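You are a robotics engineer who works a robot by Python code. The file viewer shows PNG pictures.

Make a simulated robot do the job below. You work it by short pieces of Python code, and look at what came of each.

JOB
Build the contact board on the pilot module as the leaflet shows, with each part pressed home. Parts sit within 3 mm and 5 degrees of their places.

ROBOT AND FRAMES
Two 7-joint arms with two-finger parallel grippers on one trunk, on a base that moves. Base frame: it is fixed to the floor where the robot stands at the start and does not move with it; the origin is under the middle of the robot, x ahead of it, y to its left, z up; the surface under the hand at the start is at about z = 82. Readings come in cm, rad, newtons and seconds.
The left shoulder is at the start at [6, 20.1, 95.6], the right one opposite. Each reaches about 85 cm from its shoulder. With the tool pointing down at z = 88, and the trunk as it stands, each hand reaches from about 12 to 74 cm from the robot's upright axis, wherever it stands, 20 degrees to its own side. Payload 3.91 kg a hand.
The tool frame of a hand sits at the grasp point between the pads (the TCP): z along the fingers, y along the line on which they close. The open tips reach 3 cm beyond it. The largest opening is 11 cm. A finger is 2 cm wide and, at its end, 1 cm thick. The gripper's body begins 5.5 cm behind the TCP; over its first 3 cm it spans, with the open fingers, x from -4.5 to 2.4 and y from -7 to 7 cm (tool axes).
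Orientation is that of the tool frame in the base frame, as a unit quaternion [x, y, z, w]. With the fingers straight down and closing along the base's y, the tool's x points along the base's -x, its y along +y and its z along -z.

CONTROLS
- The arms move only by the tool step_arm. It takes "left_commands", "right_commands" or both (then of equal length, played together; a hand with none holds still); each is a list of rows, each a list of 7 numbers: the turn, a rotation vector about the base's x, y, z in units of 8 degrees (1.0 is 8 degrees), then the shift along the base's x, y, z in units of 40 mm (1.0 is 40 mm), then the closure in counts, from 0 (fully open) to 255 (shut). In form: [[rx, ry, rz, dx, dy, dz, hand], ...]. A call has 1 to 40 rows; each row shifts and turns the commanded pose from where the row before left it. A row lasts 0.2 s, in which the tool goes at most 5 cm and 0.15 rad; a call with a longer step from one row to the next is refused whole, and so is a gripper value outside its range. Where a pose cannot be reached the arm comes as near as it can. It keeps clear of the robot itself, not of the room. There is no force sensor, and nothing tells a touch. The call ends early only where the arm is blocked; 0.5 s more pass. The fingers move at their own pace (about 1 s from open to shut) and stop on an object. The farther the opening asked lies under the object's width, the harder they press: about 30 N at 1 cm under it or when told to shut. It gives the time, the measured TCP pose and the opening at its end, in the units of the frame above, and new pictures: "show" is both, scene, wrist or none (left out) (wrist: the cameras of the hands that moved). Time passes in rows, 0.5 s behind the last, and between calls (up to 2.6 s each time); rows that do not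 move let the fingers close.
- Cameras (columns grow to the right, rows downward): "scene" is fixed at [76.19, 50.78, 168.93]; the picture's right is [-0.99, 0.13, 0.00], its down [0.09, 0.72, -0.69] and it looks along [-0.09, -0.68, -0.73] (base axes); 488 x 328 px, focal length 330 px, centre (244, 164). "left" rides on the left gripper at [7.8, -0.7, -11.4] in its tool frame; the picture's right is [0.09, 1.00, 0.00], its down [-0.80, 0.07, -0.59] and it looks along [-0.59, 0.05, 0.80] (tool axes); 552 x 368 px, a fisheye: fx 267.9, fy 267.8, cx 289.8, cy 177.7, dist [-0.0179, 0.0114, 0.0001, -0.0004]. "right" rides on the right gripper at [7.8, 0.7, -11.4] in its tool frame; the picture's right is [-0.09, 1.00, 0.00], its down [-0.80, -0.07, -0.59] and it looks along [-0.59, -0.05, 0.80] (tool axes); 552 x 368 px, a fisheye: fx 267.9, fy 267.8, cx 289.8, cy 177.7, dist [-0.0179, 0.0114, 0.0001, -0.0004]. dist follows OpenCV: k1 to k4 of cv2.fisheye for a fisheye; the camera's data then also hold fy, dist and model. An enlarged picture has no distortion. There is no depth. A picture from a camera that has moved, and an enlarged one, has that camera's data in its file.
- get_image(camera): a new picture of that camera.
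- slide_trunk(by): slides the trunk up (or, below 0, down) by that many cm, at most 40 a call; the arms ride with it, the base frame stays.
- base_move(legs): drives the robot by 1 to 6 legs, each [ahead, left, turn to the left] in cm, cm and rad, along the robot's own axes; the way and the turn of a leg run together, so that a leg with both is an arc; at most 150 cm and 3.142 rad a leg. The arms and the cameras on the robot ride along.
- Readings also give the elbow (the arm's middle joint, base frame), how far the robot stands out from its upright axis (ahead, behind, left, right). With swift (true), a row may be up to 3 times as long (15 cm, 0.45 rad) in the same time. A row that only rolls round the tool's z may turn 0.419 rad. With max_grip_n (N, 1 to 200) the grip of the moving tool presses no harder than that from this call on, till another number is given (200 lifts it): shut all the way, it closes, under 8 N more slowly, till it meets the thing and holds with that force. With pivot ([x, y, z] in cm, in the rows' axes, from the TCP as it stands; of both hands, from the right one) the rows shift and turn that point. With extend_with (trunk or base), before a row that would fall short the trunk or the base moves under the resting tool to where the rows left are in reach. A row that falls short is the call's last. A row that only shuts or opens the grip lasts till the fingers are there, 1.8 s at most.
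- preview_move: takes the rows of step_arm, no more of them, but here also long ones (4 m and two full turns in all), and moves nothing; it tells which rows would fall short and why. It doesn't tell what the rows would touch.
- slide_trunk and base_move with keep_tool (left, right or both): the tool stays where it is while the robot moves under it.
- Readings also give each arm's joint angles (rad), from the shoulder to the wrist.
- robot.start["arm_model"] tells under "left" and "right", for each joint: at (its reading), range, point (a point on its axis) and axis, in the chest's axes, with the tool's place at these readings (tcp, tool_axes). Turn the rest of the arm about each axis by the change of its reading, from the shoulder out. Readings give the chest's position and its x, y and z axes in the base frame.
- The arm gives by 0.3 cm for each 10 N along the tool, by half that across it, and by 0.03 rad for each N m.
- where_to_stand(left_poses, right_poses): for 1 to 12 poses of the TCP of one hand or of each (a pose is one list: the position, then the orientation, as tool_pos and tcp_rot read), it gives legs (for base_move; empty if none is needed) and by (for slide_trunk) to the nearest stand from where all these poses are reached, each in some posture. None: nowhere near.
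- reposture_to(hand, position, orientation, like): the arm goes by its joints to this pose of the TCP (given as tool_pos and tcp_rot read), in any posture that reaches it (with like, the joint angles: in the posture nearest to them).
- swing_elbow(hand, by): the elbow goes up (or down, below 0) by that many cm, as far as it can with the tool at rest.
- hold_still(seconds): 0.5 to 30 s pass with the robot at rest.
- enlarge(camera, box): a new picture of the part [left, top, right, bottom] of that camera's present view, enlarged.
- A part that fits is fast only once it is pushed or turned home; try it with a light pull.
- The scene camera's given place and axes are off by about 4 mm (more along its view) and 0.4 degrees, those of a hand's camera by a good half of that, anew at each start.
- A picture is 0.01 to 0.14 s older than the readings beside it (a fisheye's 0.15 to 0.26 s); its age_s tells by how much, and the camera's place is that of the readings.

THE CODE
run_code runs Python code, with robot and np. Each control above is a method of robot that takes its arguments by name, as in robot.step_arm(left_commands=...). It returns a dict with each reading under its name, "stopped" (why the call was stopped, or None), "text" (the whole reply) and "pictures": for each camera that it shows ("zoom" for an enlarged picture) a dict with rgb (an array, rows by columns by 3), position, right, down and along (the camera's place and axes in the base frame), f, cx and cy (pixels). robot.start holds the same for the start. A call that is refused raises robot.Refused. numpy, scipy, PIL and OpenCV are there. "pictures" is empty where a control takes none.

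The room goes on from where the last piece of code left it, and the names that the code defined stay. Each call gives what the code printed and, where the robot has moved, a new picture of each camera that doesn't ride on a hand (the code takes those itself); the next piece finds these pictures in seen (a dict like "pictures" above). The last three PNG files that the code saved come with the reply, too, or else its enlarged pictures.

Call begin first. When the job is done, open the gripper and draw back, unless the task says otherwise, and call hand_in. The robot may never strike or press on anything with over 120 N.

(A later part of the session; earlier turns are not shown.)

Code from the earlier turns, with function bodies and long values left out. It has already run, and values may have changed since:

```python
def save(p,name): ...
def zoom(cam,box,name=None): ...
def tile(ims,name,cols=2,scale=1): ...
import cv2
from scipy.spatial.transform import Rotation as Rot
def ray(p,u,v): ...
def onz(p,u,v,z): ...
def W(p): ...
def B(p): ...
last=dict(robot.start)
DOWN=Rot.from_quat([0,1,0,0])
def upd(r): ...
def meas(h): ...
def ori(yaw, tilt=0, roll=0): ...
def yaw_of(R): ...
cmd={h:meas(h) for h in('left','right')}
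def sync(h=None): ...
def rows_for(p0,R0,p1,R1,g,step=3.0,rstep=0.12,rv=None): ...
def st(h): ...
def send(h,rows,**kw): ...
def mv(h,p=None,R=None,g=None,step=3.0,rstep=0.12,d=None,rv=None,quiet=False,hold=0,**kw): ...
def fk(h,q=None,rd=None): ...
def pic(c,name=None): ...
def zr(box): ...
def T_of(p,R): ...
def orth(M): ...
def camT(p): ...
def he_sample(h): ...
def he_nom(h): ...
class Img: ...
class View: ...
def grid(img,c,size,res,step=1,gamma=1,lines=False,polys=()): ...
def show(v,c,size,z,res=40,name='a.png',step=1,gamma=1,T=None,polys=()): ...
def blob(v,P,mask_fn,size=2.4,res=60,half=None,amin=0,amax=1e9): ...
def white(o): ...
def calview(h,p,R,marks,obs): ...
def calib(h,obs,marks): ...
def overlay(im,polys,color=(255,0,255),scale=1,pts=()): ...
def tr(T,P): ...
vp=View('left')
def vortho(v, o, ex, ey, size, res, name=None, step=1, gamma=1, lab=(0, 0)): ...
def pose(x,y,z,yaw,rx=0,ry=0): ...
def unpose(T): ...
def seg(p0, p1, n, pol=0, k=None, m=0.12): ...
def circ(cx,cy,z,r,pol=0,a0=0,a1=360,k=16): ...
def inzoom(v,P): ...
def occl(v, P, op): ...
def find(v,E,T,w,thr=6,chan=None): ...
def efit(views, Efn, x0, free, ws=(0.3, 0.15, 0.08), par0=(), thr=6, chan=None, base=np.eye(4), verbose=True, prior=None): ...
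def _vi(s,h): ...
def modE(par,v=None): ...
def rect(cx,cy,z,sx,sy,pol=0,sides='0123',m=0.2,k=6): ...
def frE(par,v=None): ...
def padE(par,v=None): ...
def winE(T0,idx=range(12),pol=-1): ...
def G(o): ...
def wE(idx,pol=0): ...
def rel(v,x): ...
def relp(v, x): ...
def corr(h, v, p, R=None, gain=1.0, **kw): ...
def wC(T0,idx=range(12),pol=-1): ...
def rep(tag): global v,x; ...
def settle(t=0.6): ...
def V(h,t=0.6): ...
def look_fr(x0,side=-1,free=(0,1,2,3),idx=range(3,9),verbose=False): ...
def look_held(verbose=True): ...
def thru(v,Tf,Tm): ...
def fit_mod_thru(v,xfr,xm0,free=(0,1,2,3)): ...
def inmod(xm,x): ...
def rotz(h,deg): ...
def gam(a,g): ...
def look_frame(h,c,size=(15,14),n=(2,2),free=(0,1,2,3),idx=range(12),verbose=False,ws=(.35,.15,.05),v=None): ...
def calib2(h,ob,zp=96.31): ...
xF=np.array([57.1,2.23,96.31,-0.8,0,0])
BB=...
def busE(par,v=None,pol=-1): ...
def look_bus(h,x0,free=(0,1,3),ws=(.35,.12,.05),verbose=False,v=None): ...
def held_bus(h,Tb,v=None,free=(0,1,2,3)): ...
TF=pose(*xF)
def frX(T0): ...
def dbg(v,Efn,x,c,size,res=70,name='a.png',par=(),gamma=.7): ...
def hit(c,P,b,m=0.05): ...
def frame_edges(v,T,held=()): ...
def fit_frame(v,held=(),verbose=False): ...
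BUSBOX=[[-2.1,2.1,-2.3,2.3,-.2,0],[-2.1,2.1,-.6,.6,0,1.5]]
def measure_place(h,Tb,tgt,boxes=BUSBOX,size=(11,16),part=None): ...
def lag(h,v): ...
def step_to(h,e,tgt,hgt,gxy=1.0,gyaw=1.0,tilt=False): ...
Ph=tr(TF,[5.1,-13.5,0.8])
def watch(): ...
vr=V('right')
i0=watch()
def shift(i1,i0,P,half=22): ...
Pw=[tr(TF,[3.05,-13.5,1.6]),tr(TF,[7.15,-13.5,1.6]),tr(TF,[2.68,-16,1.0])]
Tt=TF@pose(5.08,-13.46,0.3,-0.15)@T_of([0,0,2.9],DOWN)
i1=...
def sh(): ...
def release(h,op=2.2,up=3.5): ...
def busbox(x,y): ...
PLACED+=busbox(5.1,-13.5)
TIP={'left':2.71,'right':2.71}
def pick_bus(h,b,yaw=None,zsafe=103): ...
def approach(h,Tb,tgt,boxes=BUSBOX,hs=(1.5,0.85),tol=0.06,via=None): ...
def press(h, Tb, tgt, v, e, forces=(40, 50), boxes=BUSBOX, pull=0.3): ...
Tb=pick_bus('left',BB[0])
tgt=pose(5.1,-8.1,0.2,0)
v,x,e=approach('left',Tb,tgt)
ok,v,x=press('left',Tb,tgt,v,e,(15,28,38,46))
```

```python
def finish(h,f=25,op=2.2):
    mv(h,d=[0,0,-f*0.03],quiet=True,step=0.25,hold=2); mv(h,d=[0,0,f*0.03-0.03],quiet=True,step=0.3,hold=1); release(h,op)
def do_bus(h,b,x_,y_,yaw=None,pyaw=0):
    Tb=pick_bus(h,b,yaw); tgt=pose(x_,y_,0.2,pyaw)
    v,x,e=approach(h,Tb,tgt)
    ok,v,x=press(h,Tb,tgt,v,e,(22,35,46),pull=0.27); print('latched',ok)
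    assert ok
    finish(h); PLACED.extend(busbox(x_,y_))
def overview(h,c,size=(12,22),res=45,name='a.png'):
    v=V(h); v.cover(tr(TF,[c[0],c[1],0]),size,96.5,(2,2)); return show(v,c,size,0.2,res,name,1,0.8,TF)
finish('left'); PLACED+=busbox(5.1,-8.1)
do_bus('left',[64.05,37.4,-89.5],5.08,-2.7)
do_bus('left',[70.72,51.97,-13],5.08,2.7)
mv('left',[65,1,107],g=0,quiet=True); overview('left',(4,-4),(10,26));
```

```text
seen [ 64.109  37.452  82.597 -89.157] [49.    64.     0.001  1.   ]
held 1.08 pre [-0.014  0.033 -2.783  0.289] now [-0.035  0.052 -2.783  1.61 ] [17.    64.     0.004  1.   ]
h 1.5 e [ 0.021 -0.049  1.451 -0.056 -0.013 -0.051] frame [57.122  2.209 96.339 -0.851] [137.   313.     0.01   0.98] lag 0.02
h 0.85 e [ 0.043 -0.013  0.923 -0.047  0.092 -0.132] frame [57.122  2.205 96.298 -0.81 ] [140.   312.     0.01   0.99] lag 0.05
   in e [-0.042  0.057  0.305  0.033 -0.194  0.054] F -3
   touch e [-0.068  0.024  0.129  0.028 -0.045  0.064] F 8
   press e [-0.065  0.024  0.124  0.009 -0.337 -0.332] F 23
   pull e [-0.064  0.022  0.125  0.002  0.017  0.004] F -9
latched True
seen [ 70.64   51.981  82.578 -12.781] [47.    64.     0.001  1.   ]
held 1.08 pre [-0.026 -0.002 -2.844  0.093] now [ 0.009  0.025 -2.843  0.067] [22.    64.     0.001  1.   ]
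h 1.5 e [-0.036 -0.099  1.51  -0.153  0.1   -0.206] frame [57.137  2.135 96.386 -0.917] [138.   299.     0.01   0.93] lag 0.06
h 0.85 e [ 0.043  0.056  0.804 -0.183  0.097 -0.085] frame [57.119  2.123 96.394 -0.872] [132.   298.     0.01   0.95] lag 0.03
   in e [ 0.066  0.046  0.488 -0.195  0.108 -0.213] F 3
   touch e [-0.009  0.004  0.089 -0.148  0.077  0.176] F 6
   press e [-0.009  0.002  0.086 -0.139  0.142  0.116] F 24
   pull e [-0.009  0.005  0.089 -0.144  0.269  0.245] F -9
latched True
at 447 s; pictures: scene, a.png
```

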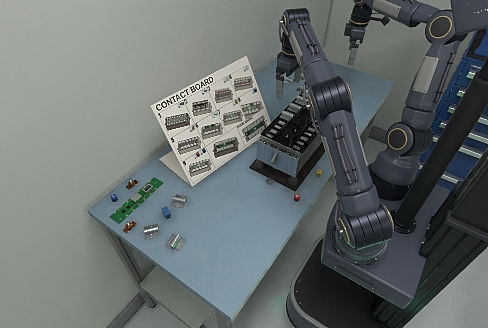

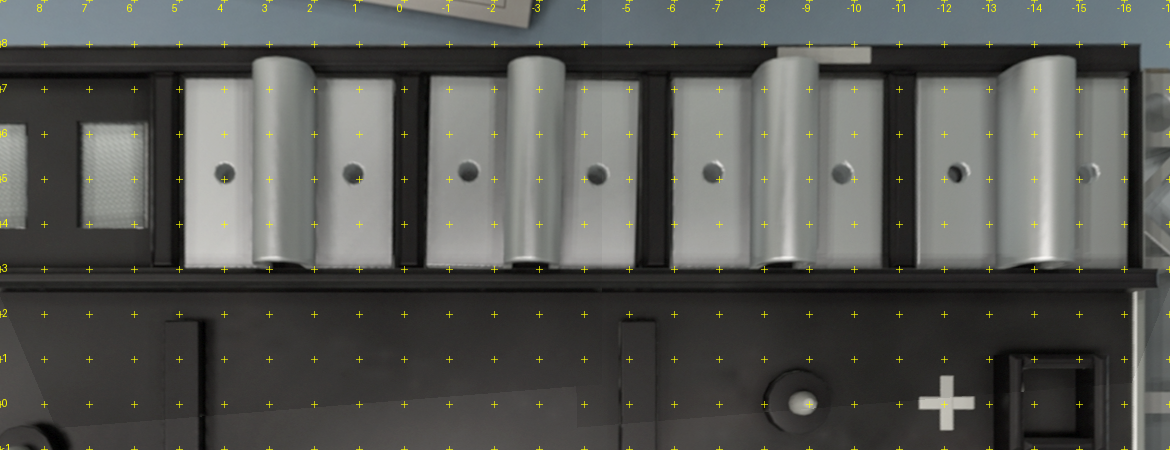

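```python
vs=View('scene')
o=vp.Tc()[:3,3]; A=np.array([78.1,40.15,82.2]); Bq=np.array([84,39.1,82.2]); n=np.cross(A-o,Bq-o)
o2,d2=vs.full.ray(150.5,106); TL=o2+d2*((o-o2)@n)/(d2@n); print('top left',TL, 'bottom left scene',vs.full.onz(192,187,82.3))
u=np.array([75-78.1,23-40.15,0]); u/=np.linalg.norm(u); nl=np.cross(u,TL-A); nl/=np.linalg.norm(nl)
o2,d2=vs.full.ray(246.5,56); TR=o2+d2*((A-o2)@nl)/(d2@nl); print('top right',TR,nl,'back',vs.full.onz(159,159,82.3))
```

```text
top left [ 85.407  42.437 114.047] bottom left scene [77.378 40.044 82.3  ]
top right [ 78.744   5.466 114.14 ] [-0.962  0.174  0.208] back [95.876 36.764 82.3  ]
at 447 s; pictures: none, as the robot has not moved
```

```python
A=np.array([77.9,40.1,82.3]); o2,d2=vs.full.ray(150.5,106); TL=o2+d2*((A-o2)@u)/(d2@u); print(TL)
nl=np.cross(u,TL-A); nl/=np.linalg.norm(nl); o2,d2=vs.full.ray(246.5,56); TR=o2+d2*((A-o2)@nl)/(d2@nl); print(TR,nl)
def pick_bus(h,b,yaw=None,zsafe=103):
    yaw=b[2] if yaw is None else yaw
    mv(h,[cmd[h][0][0],cmd[h][0][1],max(zsafe,cmd[h][0][2])],quiet=True)
    r=mv(h,[b[0],b[1],zsafe-b[3] if len(b)>3 else zsafe],ori(yaw),g=G(3.2),quiet=True); assert not r['stopped']
    r=mv(h,[b[0],b[1],88.3],quiet=True); assert not r['stopped']
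    v,x=look_bus(h,np.array([b[0],b[1],82.55,yaw,0,0]),ws=(.5,.2,.1,.05)); inf=efit.info
    v,x=look_bus(h,x,(0,1,2,3),(.1,.05),v=v); print('seen',x[:4],np.round(efit.info,3))
    assert inf[0]>25 and inf[3]>.8 and abs(x[2]-82.55)<.35
    mv(h,g=G(2.6),quiet=True); corr(h,v,x[:3]+[0,0,3.3],ori(x[3]),step=1)
    for k in range(4):
        v,x=look_bus(h,x,(0,1,2,3),(.25,.1,.05)); rp=relp(v,x)
        assert efit.info[0]>14 and abs(x[2]-82.55)<.35,(x,efit.info)
        dz=rp[2]+TIP[h]+0.1
        if k>0 and abs(dz)<0.06 and abs(rp[0])<.12 and abs(rp[1])<.08: break
        mv(h,d=Rot.from_euler('z',x[3],degrees=True).apply([rp[0],rp[1],0])+[0,0,dz],R=rotz(h,rp[3] if abs(rp[3])>.4 else 0),quiet=True)
    mv(h,g=G(1.6),quiet=True); mv(h,g=255,quiet=True,hold=2)
    mv(h,d=[0,0,3],step=1,quiet=True)
    v,x=held_bus(h,T_of([0,0,0],DOWN)@pose(rp[0],0.02,rp[2],0.2),free=(0,1)); print('held',last[h+'_opening'],'pre',rp[:4],'now',relp(v,x)[:4],np.round(efit.info,3))
    assert 0.95<last[h+'_opening']<1.3 and efit.info[0]>12
    mv(h,[min(cmd[h][0][0],68),cmd[h][0][1],zsafe],quiet=True)
    return rel(v,x)
mv('left',[60,10,105],g=G(3),quiet=True); mv('left',[62,48,103],quiet=True)
mv('left',[77,48,97],ori(19.4),quiet=True); mv('left',[77.8,47.05,91])
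a=zoom('scene',[130,120,250,230]); tile([a['rgb'],pic('left')['rgb']],'a.png')
```

```text
[ 91.987  37.554 108.236]
[ 84.638  -3.361 108.319] [-0.862  0.156  0.483]
left pos [77.99 47.03 91.  ] yaw 19.23 zax [-0.002  0.003 -1.   ] open 3.05 err [ 0.19 -0.02  0.  ] rerr [ 0.2   0.12 -0.17] q [0.059, 0.785, -0.218, 0.918, -0.195, 1.379, 0.161]
at 454 s; pictures: scene, a.png
```

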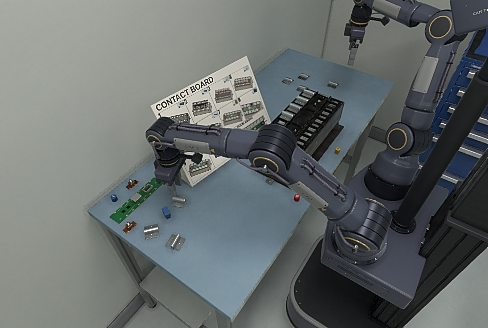

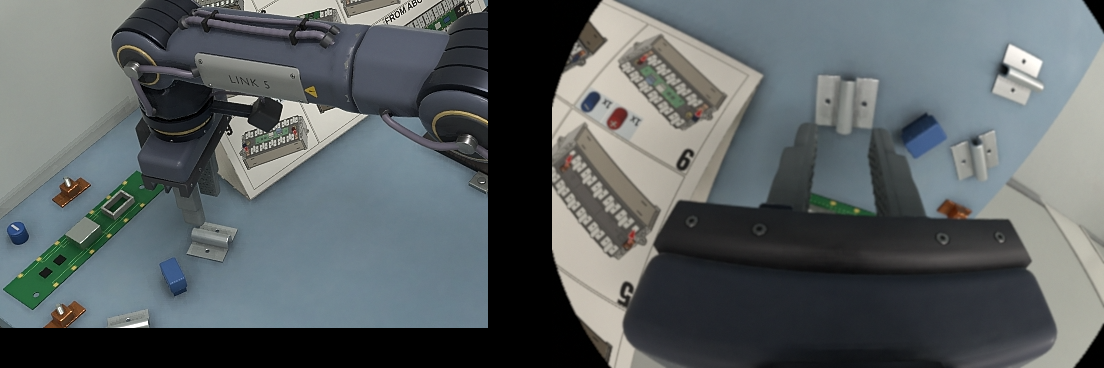

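```python
_approach=approach
def approach(h,Tb,tgt,boxes=BUSBOX,hs=(1.5,0.85),tol=0.06,zs=103):
    if cmd[h][0][2]<zs-0.01: mv(h,[cmd[h][0][0],cmd[h][0][1],zs],quiet=True)
    return _approach(h,Tb,tgt,boxes,hs,tol)
def do_bus(h,b,x_,y_,yaw=None,pyaw=0,zsafe=103):
    Tb=pick_bus(h,b,yaw,zsafe); tgt=pose(x_,y_,0.2,pyaw)
    v,x,e=approach(h,Tb,tgt)
    ok,v,x=press(h,Tb,tgt,v,e,(22,35,46),pull=0.27); print('latched',ok)
    assert ok
    finish(h); PLACED.extend(busbox(x_,y_))
do_bus('left',[77.8,47.1,19.4],5.08,8.1,zsafe=91)
mv('left',[62,45,103.5],quiet=True); mv('left',[70,55,94],ori(50),quiet=True)
do_bus('left',[76.95,60.5,50],5.08,13.5,zsafe=91)
mv('left',[65,8,107],g=0,quiet=True); overview('left',(4,4),(10,26));
```

```text
seen [77.736 47.192 82.534 19.588] [48. 64.  0.  1.]
held 1.07 pre [ 0.075 -0.059 -2.852 -0.187] now [ 0.045  0.03  -2.852  0.2  ] [22. 64.  0.  1.]
h 1.5 e [ 0.068 -0.029  1.535  0.138  0.381 -0.111] frame [57.026  2.179 96.344 -0.858] [112.   265.     0.01   0.93] lag 0.07
h 0.85 e [-0.012 -0.038  0.853  0.167  0.429 -0.119] frame [57.084  2.131 96.376 -0.92 ] [117.   264.     0.01   0.92] lag 0.10
   in e [-0.029 -0.062  0.371  0.163  0.469 -0.103] F -1
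   touch e [ 0.002 -0.029  0.074  0.139  0.277 -0.126] F 6
   press e [ 0.004  0.009  0.075  0.185  0.315 -0.247] F 24
   pull e [-0.051 -0.063  0.345  0.174  0.382 -0.097] F -0
   press e [-0.004 -0.071  0.018  0.161  0.205 -0.531] F 35
   pull e [-0.029 -0.123  0.314  0.187  0.478 -0.133] F 1
   press e [-0.015 -0.073 -0.091  0.154  0.143 -0.499] F 44
   pull e [-0.036 -0.071  0.213  0.174  0.562 -0.196] F 1
latched False
Traceback (most recent call last):
  File "code57", line 12, in <module>
    do_bus('left',[77.8,47.1,19.4],5.08,8.1,zsafe=91)
    ~~~~~~^^^^^^^^^^^^^^^^^^^^^^^^^^^^^^^^^^^^^^^^^^^
  File "code57", line 10, in do_bus
    assert ok
           ^^
AssertionError
at 491 s; pictures: scene, 1381_zoom.png, 1382_zoom.png, 1383_zoom.png
```

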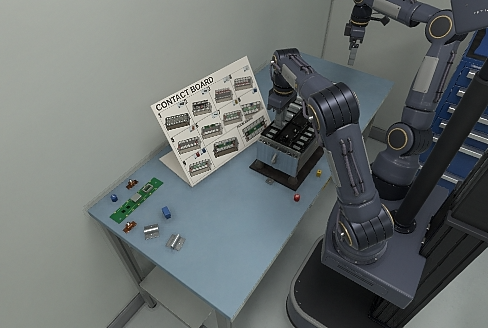

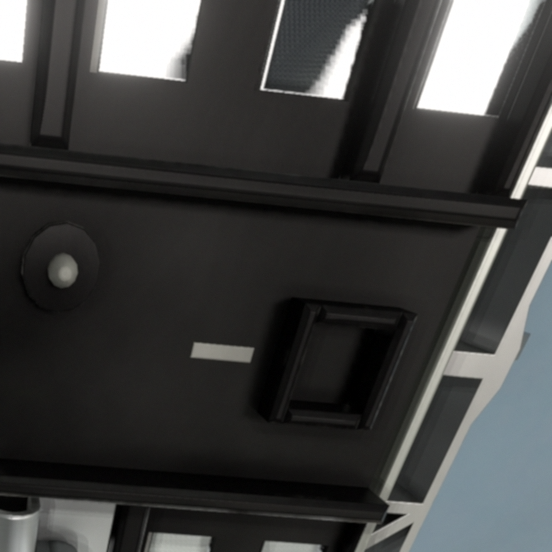

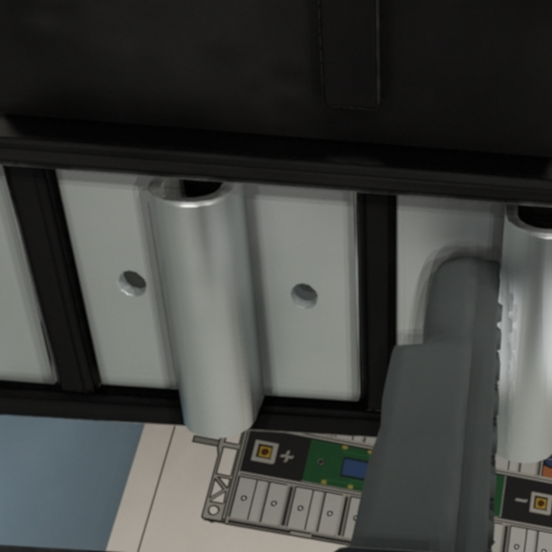

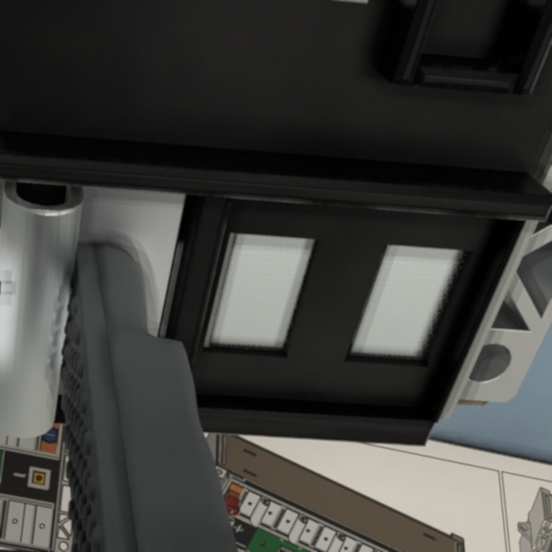

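```python
h='left'; tgt=pose(5.08,8.1,0.2,0); Tb=T_of([0,0,0],DOWN)@pose(0.045,0.03,-2.852,0.2)
def Mq(tag=''):
    v,x,e,inf=measure_place(h,Tb,tgt); print(tag,'cmd %.2f'%cmd[h][0][2],'lag %.2f'%lag(h,v),e); return v,x,e
Mq('start')
mv(h,d=[0,0,-0.6],quiet=True,step=0.25); Mq('press')
mv(h,d=[0,0,0.55],quiet=True,step=0.25); Mq('ease')
for k in range(7):
    mv(h,d=[0,0,0.05],quiet=True); v,x,e=Mq()
show(v,(4,8.1),(9,12),0.2,70,'a.png',1,0.7,pose(*x[:6]));
```

```text
start cmd 99.23 lag 0.15 [-0.068 -0.07  -0.029  0.182  0.427 -0.275]
press cmd 98.63 lag 0.71 [-0.051 -0.076 -0.067  0.14   0.168 -0.378]
ease cmd 99.18 lag 0.17 [-0.01  -0.07  -0.036  0.148  0.362 -0.165]
 cmd 99.23 lag 0.16 [-0.012 -0.072 -0.013  0.199  0.572 -0.185]
 cmd 99.28 lag 0.11 [-0.028 -0.075 -0.008  0.184  0.574 -0.188]
 cmd 99.33 lag 0.06 [-0.037 -0.074 -0.01   0.171  0.574 -0.177]
 cmd 99.38 lag 0.01 [-0.042 -0.075 -0.01   0.166  0.571 -0.167]
 cmd 99.43 lag 0.10 [-0.007 -0.07   0.108  0.152  0.507 -0.093]
 cmd 99.48 lag 0.06 [-0.001 -0.068  0.114  0.154  0.497 -0.104]
 cmd 99.53 lag 0.16 [-0.068 -0.065  0.24   0.171  0.439 -0.222]
at 501 s; pictures: scene, a.png
```

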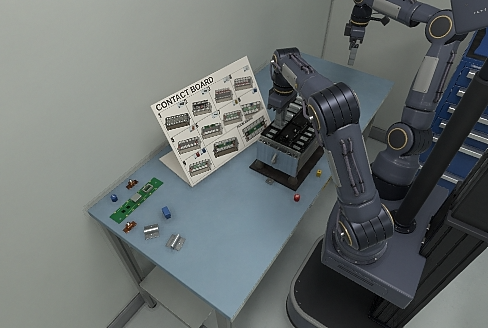

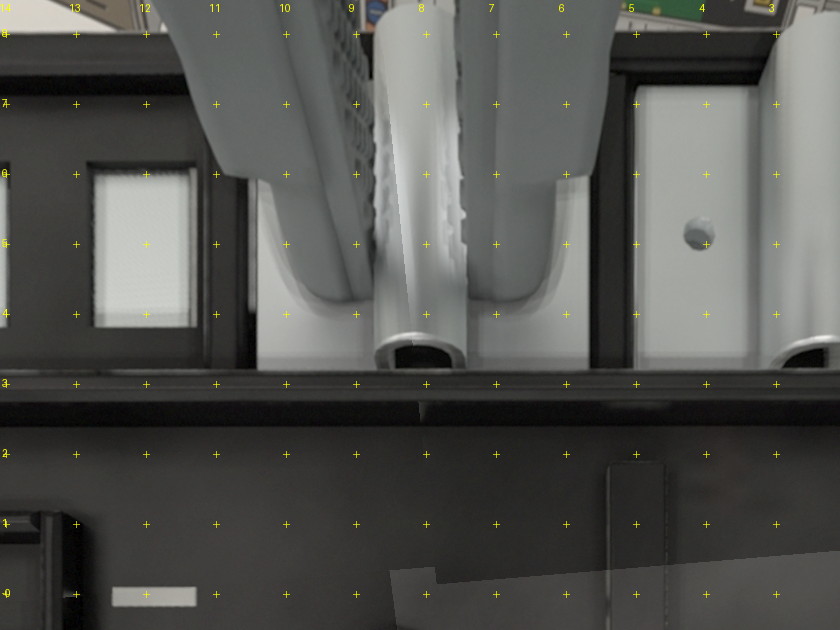

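```python
tgt=pose(5.03,8.1,0.2,0)
v,x,e=Mq('start')
for k in range(5):
    if np.abs(e[:2]).max()<0.025: break
    step_to(h,e,tgt,0.2,gxy=.8,tilt=(k==0)); v,x,e=Mq('centre')
z0=cmd[h][0][2]-e[2]
for zz,tag in((-0.25,'touch'),(-0.7,'press'),(-0.05,'ease'),(0.1,'pull'),(0.25,'pull')):
    mv(h,[cmd[h][0][0],cmd[h][0][1],z0+zz],quiet=True,step=0.25); v,x,e=Mq(tag)
show(v,(4,8.1),(9,12),0.2,50,'a.png',1,0.7,pose(*x[:6]));
```

```text
start cmd 99.53 lag 0.16 [-0.018 -0.064  0.241  0.172  0.435 -0.223]
centre cmd 99.49 lag 0.04 [ 0.008 -0.128  0.162  0.19  -0.218 -0.069]
centre cmd 99.53 lag 0.05 [-0.016 -0.011  0.219  0.203 -0.229 -0.058]
touch cmd 99.06 lag 0.32 [ 0.045  0.08  -0.043  0.194 -0.121 -0.146]
press cmd 98.61 lag 0.78 [ 0.051  0.067 -0.068  0.203 -0.141 -0.33 ]
ease cmd 99.26 lag 0.05 [ 0.004 -0.017 -0.014  0.163 -0.261  0.062]
pull cmd 99.41 lag 0.12 [ 0.047 -0.024  0.125  0.183 -0.231  0.07 ]
pull cmd 99.56 lag 0.11 [ 0.032 -0.013  0.256  0.18  -0.251  0.037]
at 510 s; pictures: scene, a.png
```

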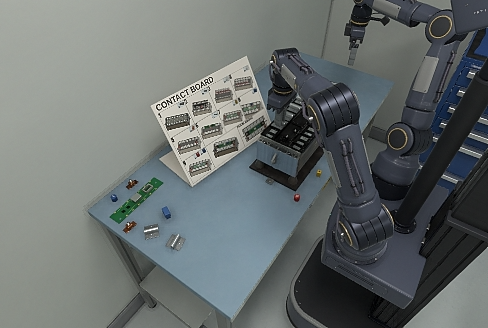

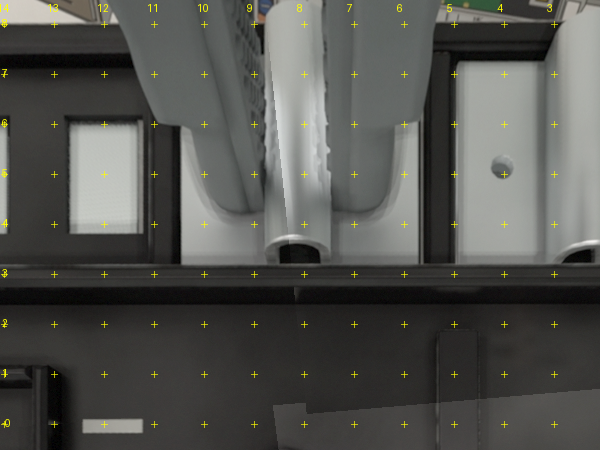

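```python
mv(h,[cmd[h][0][0],cmd[h][0][1],z0-0.05],quiet=True,step=0.25); pk=cmd[h][0].copy(); Rk=cmd[h][1]
release(h); mv(h,[66,7.5,104],g=0,quiet=True)
def survey_bus(h,lst,c,size=(11,18)):
    v=V(h); v.cover(tr(TF,[c[0],c[1],0]),size,96.5,(2,3))
    x=fit_frame(v,[(TF@pose(a,b,0.2,0),BUSBOX) for a,b in lst],True); T=pose(*x[:6])
    for a,b in lst:
        xb=efit([v],lambda p,vv:[r for r in busE(p,vv) if r[9]>0],[a,b,0.25,0],[0,1,3],ws=(.2,.1,.05),base=T,verbose=False); print((a,b),(xb[:4]-[a,b,0,0]).round(3),np.round(efit.info,3))
    return v,T
v,T=survey_bus(h,[(5.1,8.1),(5.1,2.7),(5.1,-2.7)],(4,4))
show(v,(5,5.4),(7,14),0.25,100,'a.png',1,0.8,T);
```

```text
fit [57.134  2.104 96.328 -0.766  0.     0.   ] n 52/267 med 0.006 in 0.77
(5.1, 8.1) [ 0.018  0.083  0.25  -0.062] [16.    16.     0.005  0.938]
(5.1, 2.7) [-0.035  0.026  0.25  -0.433] [16.    16.     0.008  0.875]
(5.1, -2.7) [-0.033  0.011  0.25  -1.428] [15.    16.     0.006  0.933]
at 515 s; pictures: scene, a.png
```

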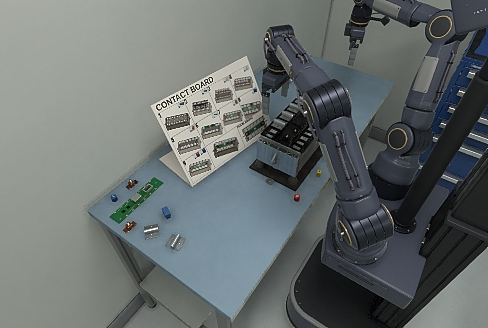

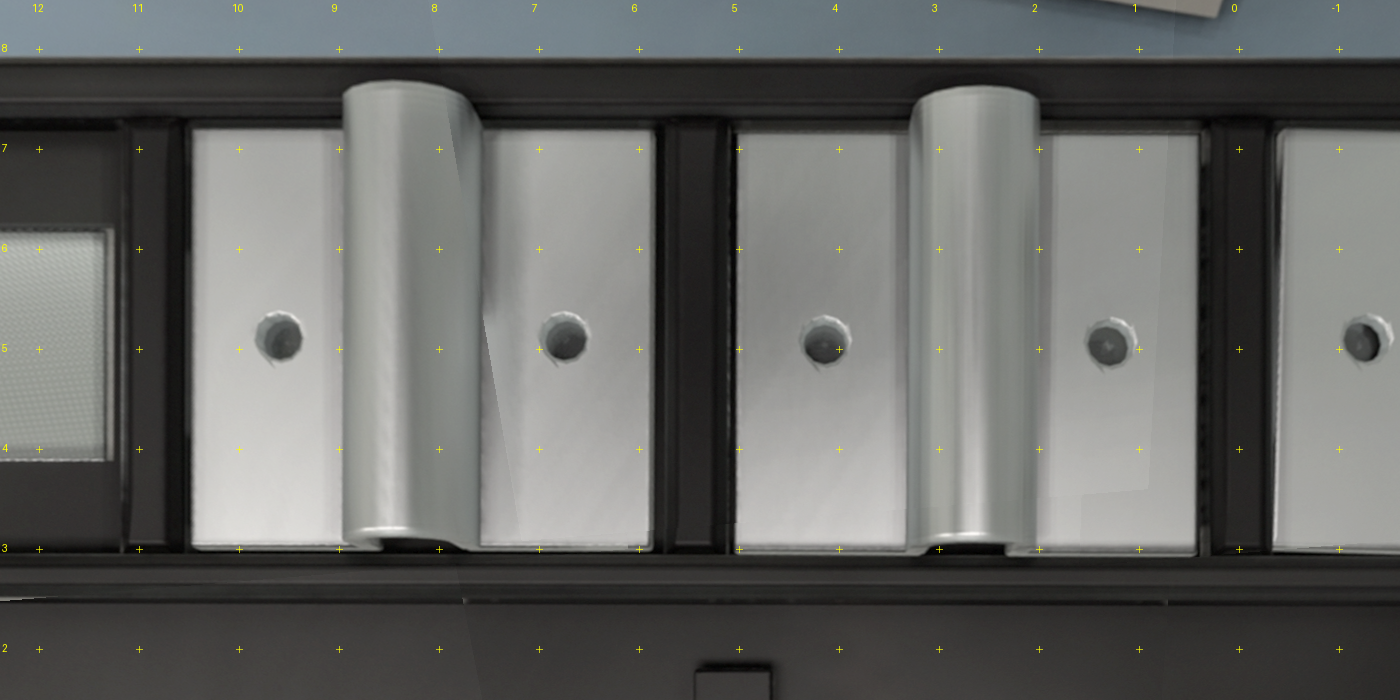

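```python
Tb0=T_of([0,0,0],DOWN)@pose(0.0,0.02,-2.9,0.2)
def regrip(h_,tg,Tb_=Tb0,op=2.4,boxes=BUSBOX,zg=0.15):
    global h,Tb,tgt
    h,Tb,tgt=h_,Tb_,tg
    Tt=TF@tg@np.linalg.inv(Tb)
    mv(h,Tt[:3,3]+[0,0,4],Rot.from_matrix(Tt[:3,:3]),g=G(op),quiet=True); mv(h,Tt[:3,3]+[0,0,0.7],quiet=True,step=1)
    for k in range(5):
        v,x,e,inf=measure_place(h,Tb,tg,boxes)
        if k and np.abs(e[:2]).max()<0.04 and abs(e[2]-zg)<.07: break
        step_to(h,e,tg,zg,gxy=.85,tilt=(k==0))
    print('open at',e,'lag %.2f'%lag(h,v))
    mv(h,g=G(op-0.8),quiet=True); mv(h,g=255,quiet=True,hold=2)
    return Mq('gripped')
def seq(dzs):
    for dz in dzs: mv(h,d=[0,0,dz],quiet=True,step=0.25); Mq('%+.2f'%dz)
regrip('left',pose(5.065,2.726,0.2,-0.43)); seq([0.1,0.1,0.1,-0.3]); release(h)
regrip('left',pose(5.118,8.18,0.2,-0.06)); seq([0.1,0.1,0.1,-0.3])
save(pic('left'),'a.png')
```

```text
open at [-0.031 -0.025  0.148 -0.277 -0.117 -0.211] lag 0.06
gripped cmd 99.50 lag 0.12 [-0.07  -0.043  0.175 -0.063  0.084 -0.135]
+0.10 cmd 99.60 lag 0.02 [-0.07  -0.044  0.179 -0.042  0.083 -0.135]
+0.10 cmd 99.70 lag -0.08 [-0.071 -0.046  0.181 -0.029  0.06  -0.133]
+0.10 cmd 99.80 lag 0.17 [-0.022 -0.047  0.51  -0.258  0.018 -0.13 ]
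-0.30 cmd 99.50 lag 0.12 [-0.07  -0.057  0.155 -0.22   0.081 -0.067]
open at [-0.005 -0.008  0.227 -0.093  0.146  0.039] lag 0.29
gripped cmd 99.34 lag 0.21 [-0.011 -0.051  0.125 -0.02   0.131  0.251]
+0.10 cmd 99.44 lag 0.11 [-0.011 -0.051  0.128 -0.006  0.128  0.251]
+0.10 cmd 99.54 lag 0.16 [-0.024 -0.057  0.246 -0.03  -0.025  0.083]
+0.10 cmd 99.64 lag 0.09 [-0.025 -0.088  0.268 -0.009 -0.023  0.087]
-0.30 cmd 99.34 lag 0.27 [-0.061 -0.071  0.133 -0.024  0.165  0.112]
at 543 s; pictures: scene, a.png
```

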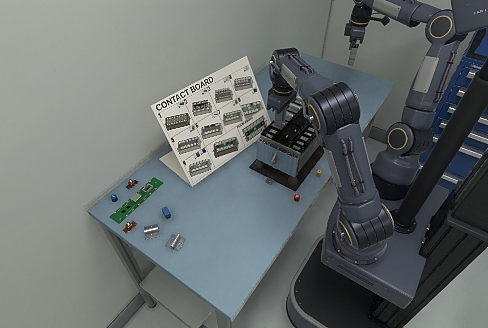

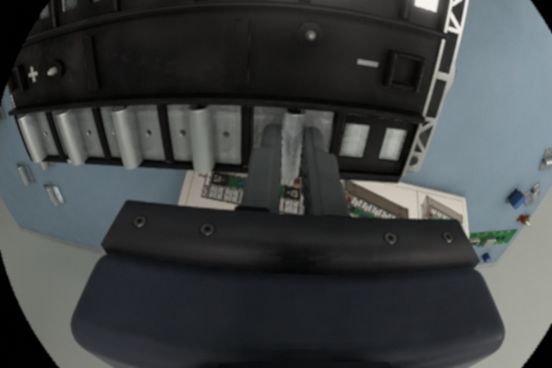

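```python
z0=99.40-0.13   # cmd height at which e_z would be 0 in free air
def to(zz,tag): 
    mv(h,[cmd[h][0][0],cmd[h][0][1],z0+zz],quiet=True,step=0.2); return Mq(tag)
v,x,e=to(-0.6,'press'); zp=e[2]
to(zp,'ease'); to(zp+0.08,'pull'); to(zp+0.16,'pull'); to(zp,'ease')
save(pic('left'),'a.png')
```

```text
press cmd 98.67 lag 0.93 [-0.061 -0.077  0.126 -0.016 -0.174  0.017]
ease cmd 99.40 lag 0.21 [-0.06  -0.136  0.123 -0.016 -0.116  0.127]
pull cmd 99.48 lag 0.13 [-0.063 -0.142  0.135 -0.017 -0.159  0.054]
pull cmd 99.56 lag 0.06 [-0.062 -0.14   0.131 -0.011 -0.122  0.072]
ease cmd 99.40 lag 0.17 [-0.061 -0.139  0.127  0.001 -0.082  0.162]
at 549 s; pictures: scene, a.png
```

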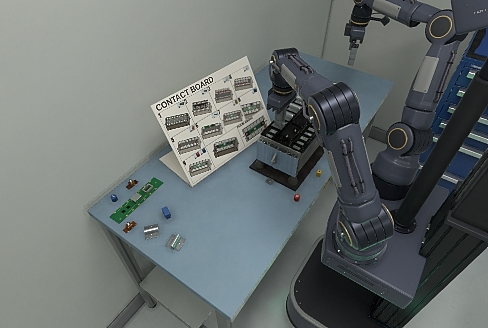

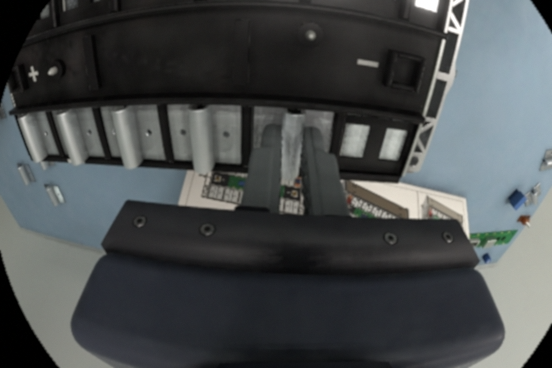

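```python
z0=0
for zz in (99.58,99.63,99.68):
    v,x,e=to(zz,'pull')
    if e[2]>0.2: break
to(99.45,'ease')
save(pic('left'),'a.png')
```

```text
pull cmd 99.58 lag 0.00 [-0.062 -0.137  0.127 -0.007 -0.028  0.137]
pull cmd 99.63 lag -0.05 [-0.062 -0.138  0.13  -0.003 -0.022  0.143]
pull cmd 99.68 lag -0.10 [-0.062 -0.138  0.129 -0.006 -0.016  0.144]
ease cmd 99.45 lag 0.13 [-0.063 -0.136  0.13  -0.003 -0.022  0.141]
at 554 s; pictures: scene, a.png
```

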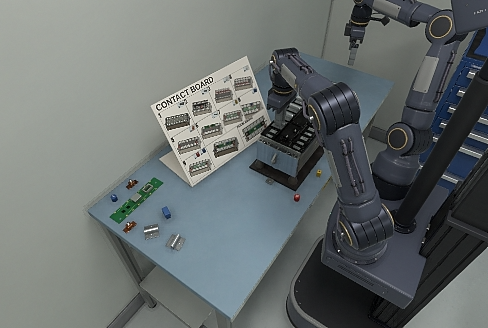

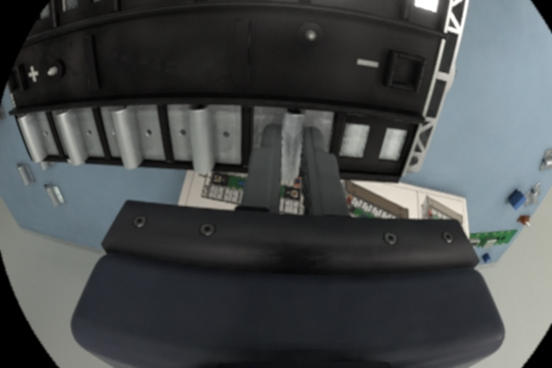

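```python
release('left'); PLACED+=busbox(5.1,8.1)
def weak_test(h_,tg,Tb_=Tb0,op=2.4,boxes=BUSBOX,zg=0.2,Pw=(-2.1,0,1.2),f=3,up=0.4):
    global h,Tb,tgt
    h,Tb,tgt=h_,Tb_,tg
    Tt=TF@tg@np.linalg.inv(Tb)
    if np.linalg.norm(cmd[h][0][:2]-Tt[:2,3])>0.8:
        mv(h,Tt[:3,3]+[0,0,4],Rot.from_matrix(Tt[:3,:3]),g=G(op),quiet=True)
    mv(h,g=G(op),quiet=True)
    if cmd[h][0][2]>Tt[2,3]+1.2: mv(h,[cmd[h][0][0],cmd[h][0][1],Tt[2,3]+0.8],quiet=True,step=1)
    for k in range(4):
        v,x,e,inf=measure_place(h,Tb,tg,boxes)
        if np.abs(e[:2]).max()<0.07 and abs(e[2]-zg)<.1: break
        step_to(h,e,tg,zg,gxy=.85)
    mv(h,g=G(op-0.7),quiet=True); mv(h,g=255,quiet=True,hold=8,max_grip_n=f); o=last[h+'_opening']
    P=tr(TF@tg,Pw); v=V(h); u,w=np.round(v.full.proj(P)); box=[u-30,w-30,u+30,w+30]; i0=v.zbox(box)
    mv(h,d=[0,0,up],quiet=True,step=0.1); v1=V(h); i1=v1.zbox(box)
    s=shift(i1,i0,P,28); rise=v1.Tt[2,3]-v.Tt[2,3]
    held=abs(s[0])>0.07 or rise<up*0.4
    print('weak test',tg[:2,3].round(1),'open',o,last[h+'_opening'],'rise %.2f'%rise,'shift',np.array(s),'-> FAST' if held else '-> LOOSE')
    if not held: mv(h,d=[0,0,-up],quiet=True,step=0.1)
    mv(h,g=G(op),quiet=True,hold=2,max_grip_n=200); mv(h,d=[0,0,3.2],quiet=True,step=1.2)
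    weak_test.ims=[i0.rgb[::-1,::-1],i1.rgb[::-1,::-1]]
    return held
def shift(i1,i0,P,half=22):
    u,w=np.round(i0.proj(P)).astype(int); g0=cv2.cvtColor(i0.rgb,cv2.COLOR_RGB2GRAY); g1=cv2.cvtColor(i1.rgb,cv2.COLOR_RGB2GRAY)
    a=g0[w-half:w+half,u-2*half:u+2*half]; b=g1[w-half-70:w+half+70,u-2*half-30:u+2*half+30]
    m=cv2.matchTemplate(b,a,cv2.TM_CCOEFF_NORMED); j,k=np.unravel_index(m.argmax(),m.shape); sc=np.linalg.norm(i0.T()[:3,3]-P)/i0.f
    return round((j-70)*sc,3),round((k-30)*sc,3),round(float(m.max()),2)
weak_test('left',pose(5.06,8.08,0.2,0)); ims=list(weak_test.ims)
weak_test('left',pose(5.06,2.7,0.2,-0.3)); ims+=weak_test.ims
tile(ims,'a.png',4,0.6)
```

```text
weak test [5.1 8.1] open 1.18 1.19 rise 0.17 shift [-0.049 -0.014  1.   ] -> LOOSE
weak test [5.1 2.7] open 1.17 1.17 rise 0.30 shift [0. 0. 1.] -> LOOSE
at 584 s; pictures: scene, a.png
```

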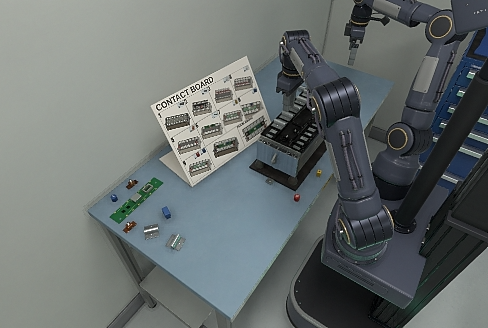

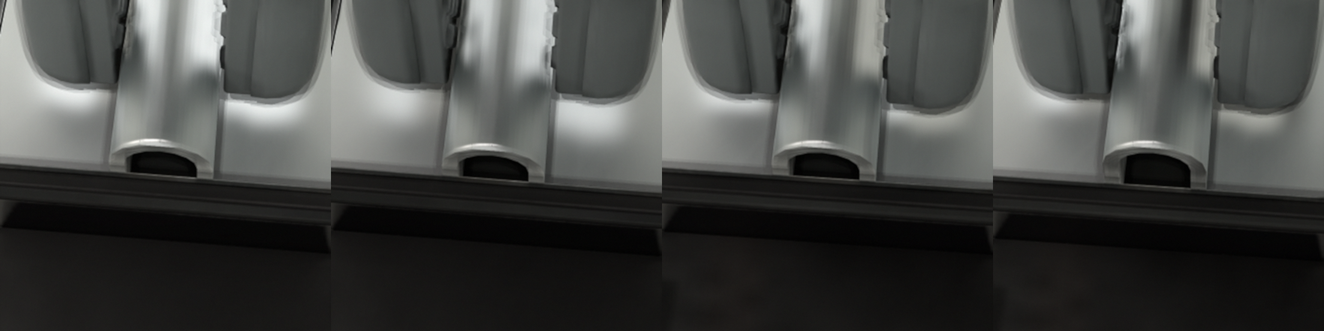

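```python
import inspect
def weak_test(h_,tg,Tb_=Tb0,op=2.4,boxes=BUSBOX,zg=0.2,Pw=(-2.1,0,1.2),f=2,up=0.45):
    global h,Tb,tgt
    h,Tb,tgt=h_,Tb_,tg
    Tt=TF@tg@np.linalg.inv(Tb)
    if np.linalg.norm(cmd[h][0][:2]-Tt[:2,3])>0.8:
        mv(h,Tt[:3,3]+[0,0,4],Rot.from_matrix(Tt[:3,:3]),g=G(op),quiet=True)
    mv(h,g=G(op),quiet=True,hold=1)
    if cmd[h][0][2]>Tt[2,3]+1.2: mv(h,[cmd[h][0][0],cmd[h][0][1],Tt[2,3]+0.8],quiet=True,step=1)
    for k in range(4):
        v,x,e,inf=measure_place(h,Tb,tg,boxes)
        if np.abs(e[:2]).max()<0.07 and abs(e[2]-zg)<.1: break
        step_to(h,e,tg,zg,gxy=.85)
    mv(h,g=G(op-0.7),quiet=True); mv(h,g=255,quiet=True,hold=8,max_grip_n=f); o=last[h+'_opening']
    P=tr(TF@tg,Pw); v=V(h); u,w=np.round(v.full.proj(P)); box=[u-30,w-30,u+30,w+30]; i0=v.zbox(box)
    mv(h,d=[0,0,up],quiet=True,step=0.1); v1=V(h); i1=v1.zbox(box)
    s=shift(i1,i0,P,28); rise=v1.Tt[2,3]-v.Tt[2,3]
    held=abs(s[0])>0.025
    print('weak test',tg[:2,3].round(1),'open',o,last[h+'_opening'],'rise %.2f'%rise,'shift',np.array(s),'-> FAST' if held else '-> LOOSE')
    if not held: mv(h,d=[0,0,-up],quiet=True,step=0.1)
    mv(h,g=G(op),quiet=True,hold=4); mv(h,d=[0,0,3.2],quiet=True,step=1.2,max_grip_n=200)
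    weak_test.ims=[i0.rgb[::-1,::-1],i1.rgb[::-1,::-1]]
    return held
def tip_press(h,x_,y_,ztop,f=22,yaw=0,g=255,up=3):
    Tb_=T_of([0,0,0],DOWN)@pose(0,0,-TIP[h],0); tg=pose(x_,y_,ztop,yaw); Tt=TF@tg@np.linalg.inv(Tb_)
    if np.linalg.norm(cmd[h][0][:2]-Tt[:2,3])>0.8: mv(h,[Tt[0,3],Tt[1,3],max(cmd[h][0][2],Tt[2,3]+1.5)],Rot.from_matrix(Tt[:3,:3]),quiet=True)
    mv(h,g=g,quiet=True,hold=1); mv(h,[cmd[h][0][0],cmd[h][0][1],Tt[2,3]+0.9],quiet=True,step=1)
    v,x,e,inf=measure_place(h,Tb_,tg,[]); l0=lag(h,v)
    step_to(h,e,tg,0.3); mv(h,d=[0,0,-0.3-f*0.03],quiet=True,step=0.15,hold=2)
    v,x,e,inf=measure_place(h,Tb_,tg,[]); print('tip press',(x_,y_),'e',e[:3],'F %.0f'%((lag(h,v)-l0)/0.03))
    mv(h,d=[0,0,f*0.03+0.2],quiet=True,step=0.25); mv(h,d=[0,0,up-0.2],quiet=True,step=1.2)
tip_press('left',5.08,2.7,1.7,up=1.5)
weak_test('left',pose(5.06,2.7,0.2,-0.3)); tile(weak_test.ims,'a.png',2,0.6)
```

```text
tip press (5.08, 2.7) e [-0.049  0.119 -0.055] F 21
weak test [5.1 2.7] open 1.17 1.17 rise 0.40 shift [-0.112 -0.028  0.99 ] -> FAST
at 603 s; pictures: scene, a.png
```

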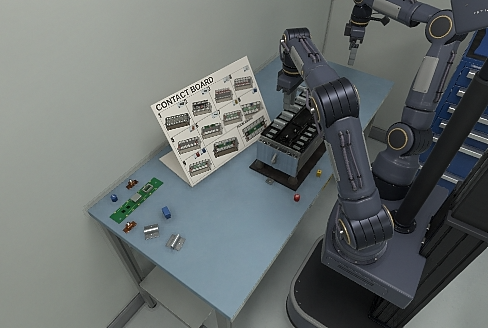

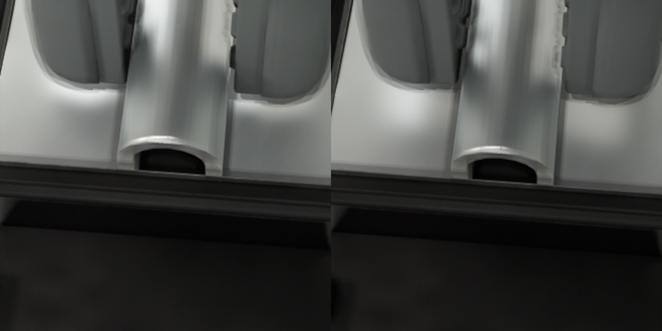

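```python
def ensure_bus(h,x_,y_,yaw=0):
    for k in range(3):
        if weak_test(h,pose(x_,y_,0.2,yaw)): return True
        tip_press(h,x_,y_,1.7,22+8*k,yaw,up=1.5)
    raise Exception('loose')
def insert(h,Tb,tgt,v,e,f=22,boxes=BUSBOX,zin=0.4,zmax=0.35):
    off=e[2]-cmd[h][0][2]
    def to(z,step=0.2): mv(h,[cmd[h][0][0],cmd[h][0][1],z-off],quiet=True,step=step)
    def M(tag):
        v,x,e,inf=measure_place(h,Tb,tgt,boxes); F=(e[2]-(cmd[h][0][2]+off))/0.03; print('  ',tag,'e',e,'F %.0f'%F); return v,x,e,F
    step_to(h,e,tgt,e[2],gxy=.7); to(zin); v,x,e,F=M('in')
    assert F<8,'early contact'
    to(-0.1); v,x,e,F=M('touch')
    assert e[2]<zmax,'stuck high'
    to(e[2]-f*0.03); v,x,e,F=M('press'); to(e[2]-0.12)
    return v,x,e
def do_bus(h,b,x_,y_,yaw=None,pyaw=0,zsafe=103):
    Tb=pick_bus(h,b,yaw,zsafe); tgt=pose(x_,y_,0.2,pyaw)
    v,x,e=approach(h,Tb,tgt); insert(h,Tb,tgt,v,e)
    mv(h,g=G(2.4),quiet=True,hold=1); mv(h,d=[0,0,0.35],quiet=True); PLACED.extend(busbox(x_,y_))
    ensure_bus(h,x_,y_,pyaw)
for y_ in(-2.7,-8.1,-13.5): ensure_bus('left',5.06,y_)
mv('left',[60,10,104],quiet=True); mv('left',[62,45,103.5],quiet=True); mv('left',[70,55,94],ori(50),quiet=True)
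do_bus('left',[76.95,60.5,50],5.06,13.5,zsafe=91)
mv('left',[65,8,107],g=0,quiet=True); overview('left',(4,4),(10,26));
```

```text
weak test [ 5.1 -2.7] open 1.18 1.21 rise 0.46 shift [-0.119 -0.014  0.99 ] -> FAST
weak test [ 5.1 -8.1] open 1.17 1.18 rise 0.37 shift [-0.076 -0.021  0.98 ] -> FAST
weak test [  5.1 -13.5] open 1.18 1.17 rise 0.38 shift [-0.125 -0.007  0.99 ] -> FAST
seen [77.031 60.524 82.404 49.993] [50.    64.     0.002  1.   ]
held 1.09 pre [ 0.031  0.064 -2.858 -0.242] now [ 0.034  0.023 -2.858  0.2  ] [16. 64.  0.  1.]
h 1.5 e [ 0.026 -0.004  1.51  -0.055  0.251 -0.145] frame [57.112  2.127 96.329 -0.912] [ 70.   237.     0.01   1.  ] lag 0.20
h 0.85 e [-0.035 -0.04   0.754 -0.039  0.16  -0.086] frame [57.084  2.059 96.426 -0.92 ] [ 74.   236.     0.     0.97] lag 0.20
   in e [-0.021  0.022  0.43  -0.045  0.168 -0.103] F 1
   touch e [ 0.009  0.013  0.111 -0.044  0.183 -0.022] F 7
   press e [ 0.011  0.015  0.119 -0.078  0.095 -0.278] F 22
weak test [ 5.1 13.5] open 1.17 1.16 rise 0.32 shift [-0.134 -0.007  0.99 ] -> FAST
at 695 s; pictures: scene, a.png
```

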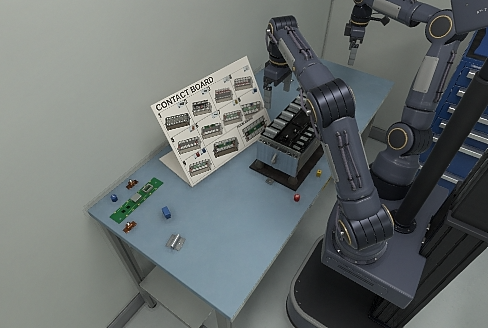

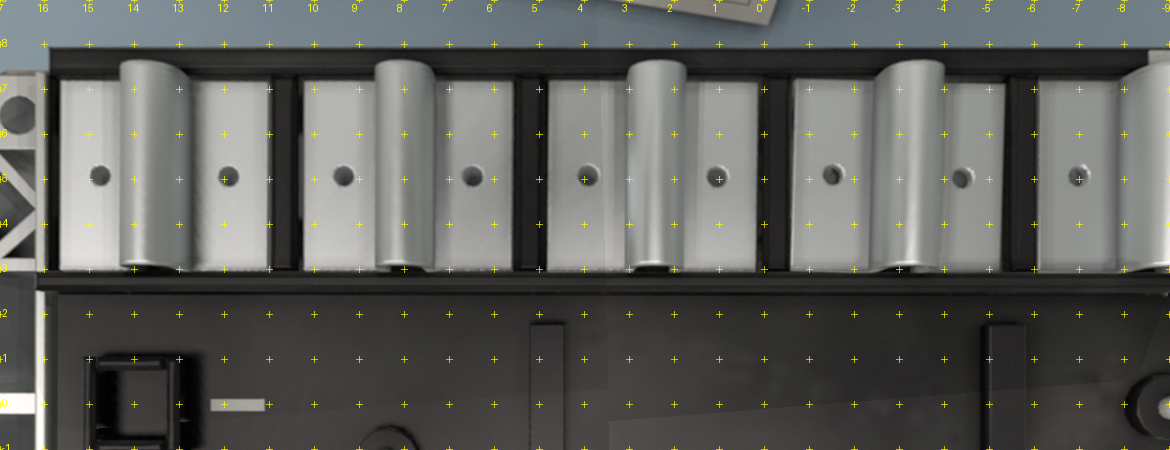

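```python
mv('left',[62,48,104],ori(0),g=G(3),quiet=True)
mv('right',[74,-38,100],ori(0),g=0)
vq=V('right'); vq.cover((73,-38),(22,26),82.5,(2,2)); show(vq,(74,-38),(22,28),82.55,36,'a.png',2);
```

```text
right pos [ 73.95 -38.03  99.83] yaw -0.13 zax [ 0.  0. -1.] open 11.0 err [-0.05 -0.03 -0.17] rerr [ 0.    0.   -0.13] q [0.401, 0.798, 0.133, 0.449, -0.435, 1.763, -0.431]
at 702 s; pictures: scene, a.png
```

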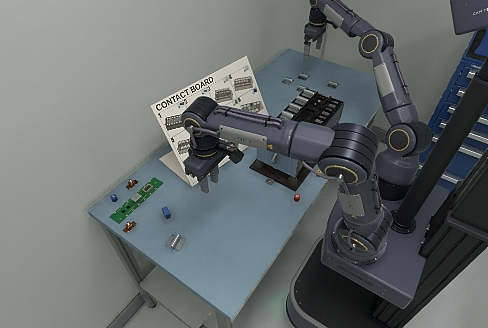

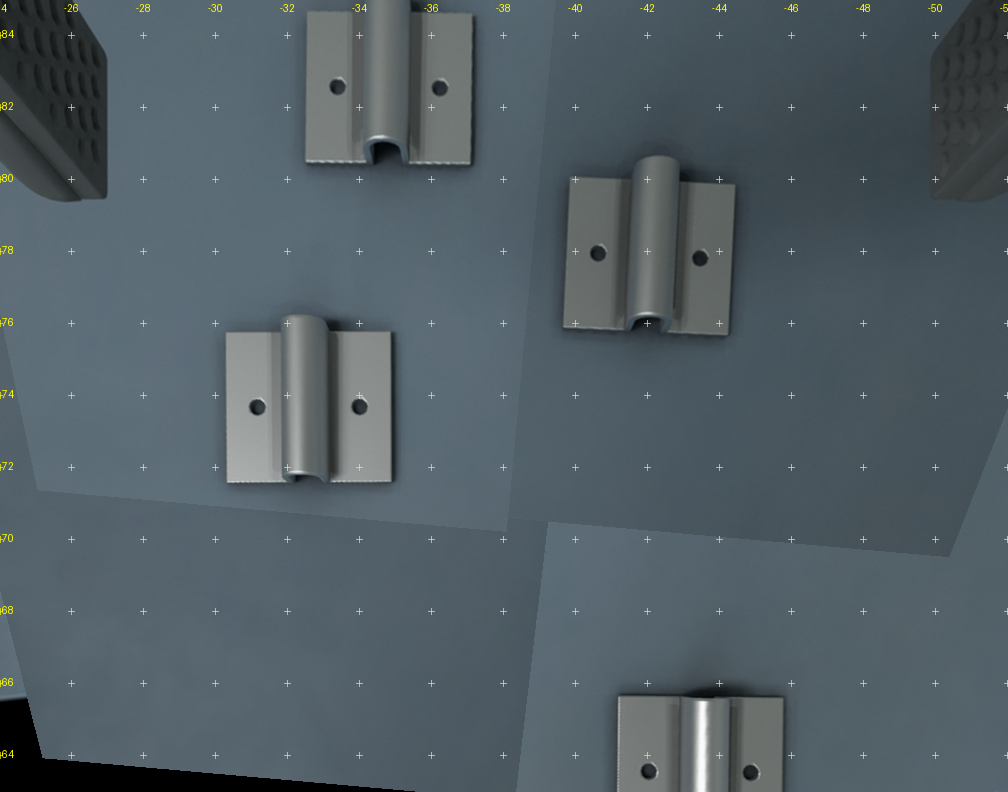

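```python
mv('right',[62,-32,104],g=G(3),quiet=True); mv('left',[58,50,104],quiet=True)
r=upd(robot.base_move(legs=[[1.5,-12,0]])); sync(); print(W(last['chest position']),last['stands out']); st('left'); st('right')
h='right'
mv(h,[63.5,-43.45,100],ori(-0.8),quiet=True); mv(h,[63.5,-43.45,88.3],quiet=True)
v,x=look_bus(h,np.array([63.5,-43.45,82.55,-0.8,0,0]),(0,1,2,3),ws=(.5,.2,.1,.05)); print(x,efit.info)
mv(h,g=G(2.6),quiet=True); corr(h,v,x[:3]+[0,0,3.35],ori(x[3]),step=1); prev=-9
for k in range(8):
    v,x=look_bus(h,x,(0,1,2,3)); rp=relp(v,x); print(cmd[h][0],v.Tt[:3,3],rp,np.round(efit.info,3))
    if rp[2]-prev<0.03: break
    prev=rp[2]; mv(h,d=[rp[0]*(k==0),rp[1]*(k==0),-0.14],quiet=True)
g=show(v,(0,0),(6.5,6.5),0,70,'a.png',0.5,1,pose(*x[:6]))
```

```text
[19.241 -0.208 95.58 ] [49.1, 28.7, 43.7, 49.7]
left pos [ 59.69  37.94 104.43] yaw 0.23 zax [ 0.002  0.001 -1.   ] open 3.05 err [0. 0. 0.] rerr [0. 0. 0.] q [-0.007, 0.115, -0.232, 1.456, -0.316, 1.496, -0.206]
right pos [ 63.39 -43.94 103.8 ] yaw 0.02 zax [-0.005  0.002 -1.   ] open 3.0 err [0. 0. 0.] rerr [0. 0. 0.] q [0.422, 0.278, 0.145, 1.204, -0.374, 1.564, -0.302]
[ 63.375 -43.543  82.591  -0.802   0.      0.   ] (46, 64, np.float64(0.0010816516974662127), np.float64(1.0))
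[ 63.56  -43.343  85.705] [ 63.469 -43.517  85.802] [ 0.008 -0.047 -3.29  -0.074 -0.097  0.11 ] [23.    64.     0.001  1.   ]
[ 63.568 -43.39   85.565] [ 63.549 -43.514  85.586] [-0.077 -0.041 -3.145 -0.107 -0.144  0.094] [21.    64.     0.001  1.   ]
[ 63.568 -43.39   85.425] [ 63.498 -43.568  85.444] [-0.077  0.035 -2.942 -0.184 -0.162  0.149] [22.    64.     0.001  1.   ]
[ 63.568 -43.39   85.285] [ 63.556 -43.489  85.422] [-0.108 -0.034 -2.887 -0.095 -0.175  0.117] [24.    64.     0.001  1.   ]
[ 63.568 -43.39   85.145] [ 63.58  -43.596  85.234] [-0.116  0.037 -2.752 -0.169 -0.092  0.134] [23.    64.     0.001  1.   ]
[ 63.568 -43.39   85.005] [ 63.559 -43.598  85.221] [-0.115  0.032 -2.762 -0.147 -0.019  0.167] [23.    64.     0.001  1.   ]
at 716 s; pictures: scene, a.png
```

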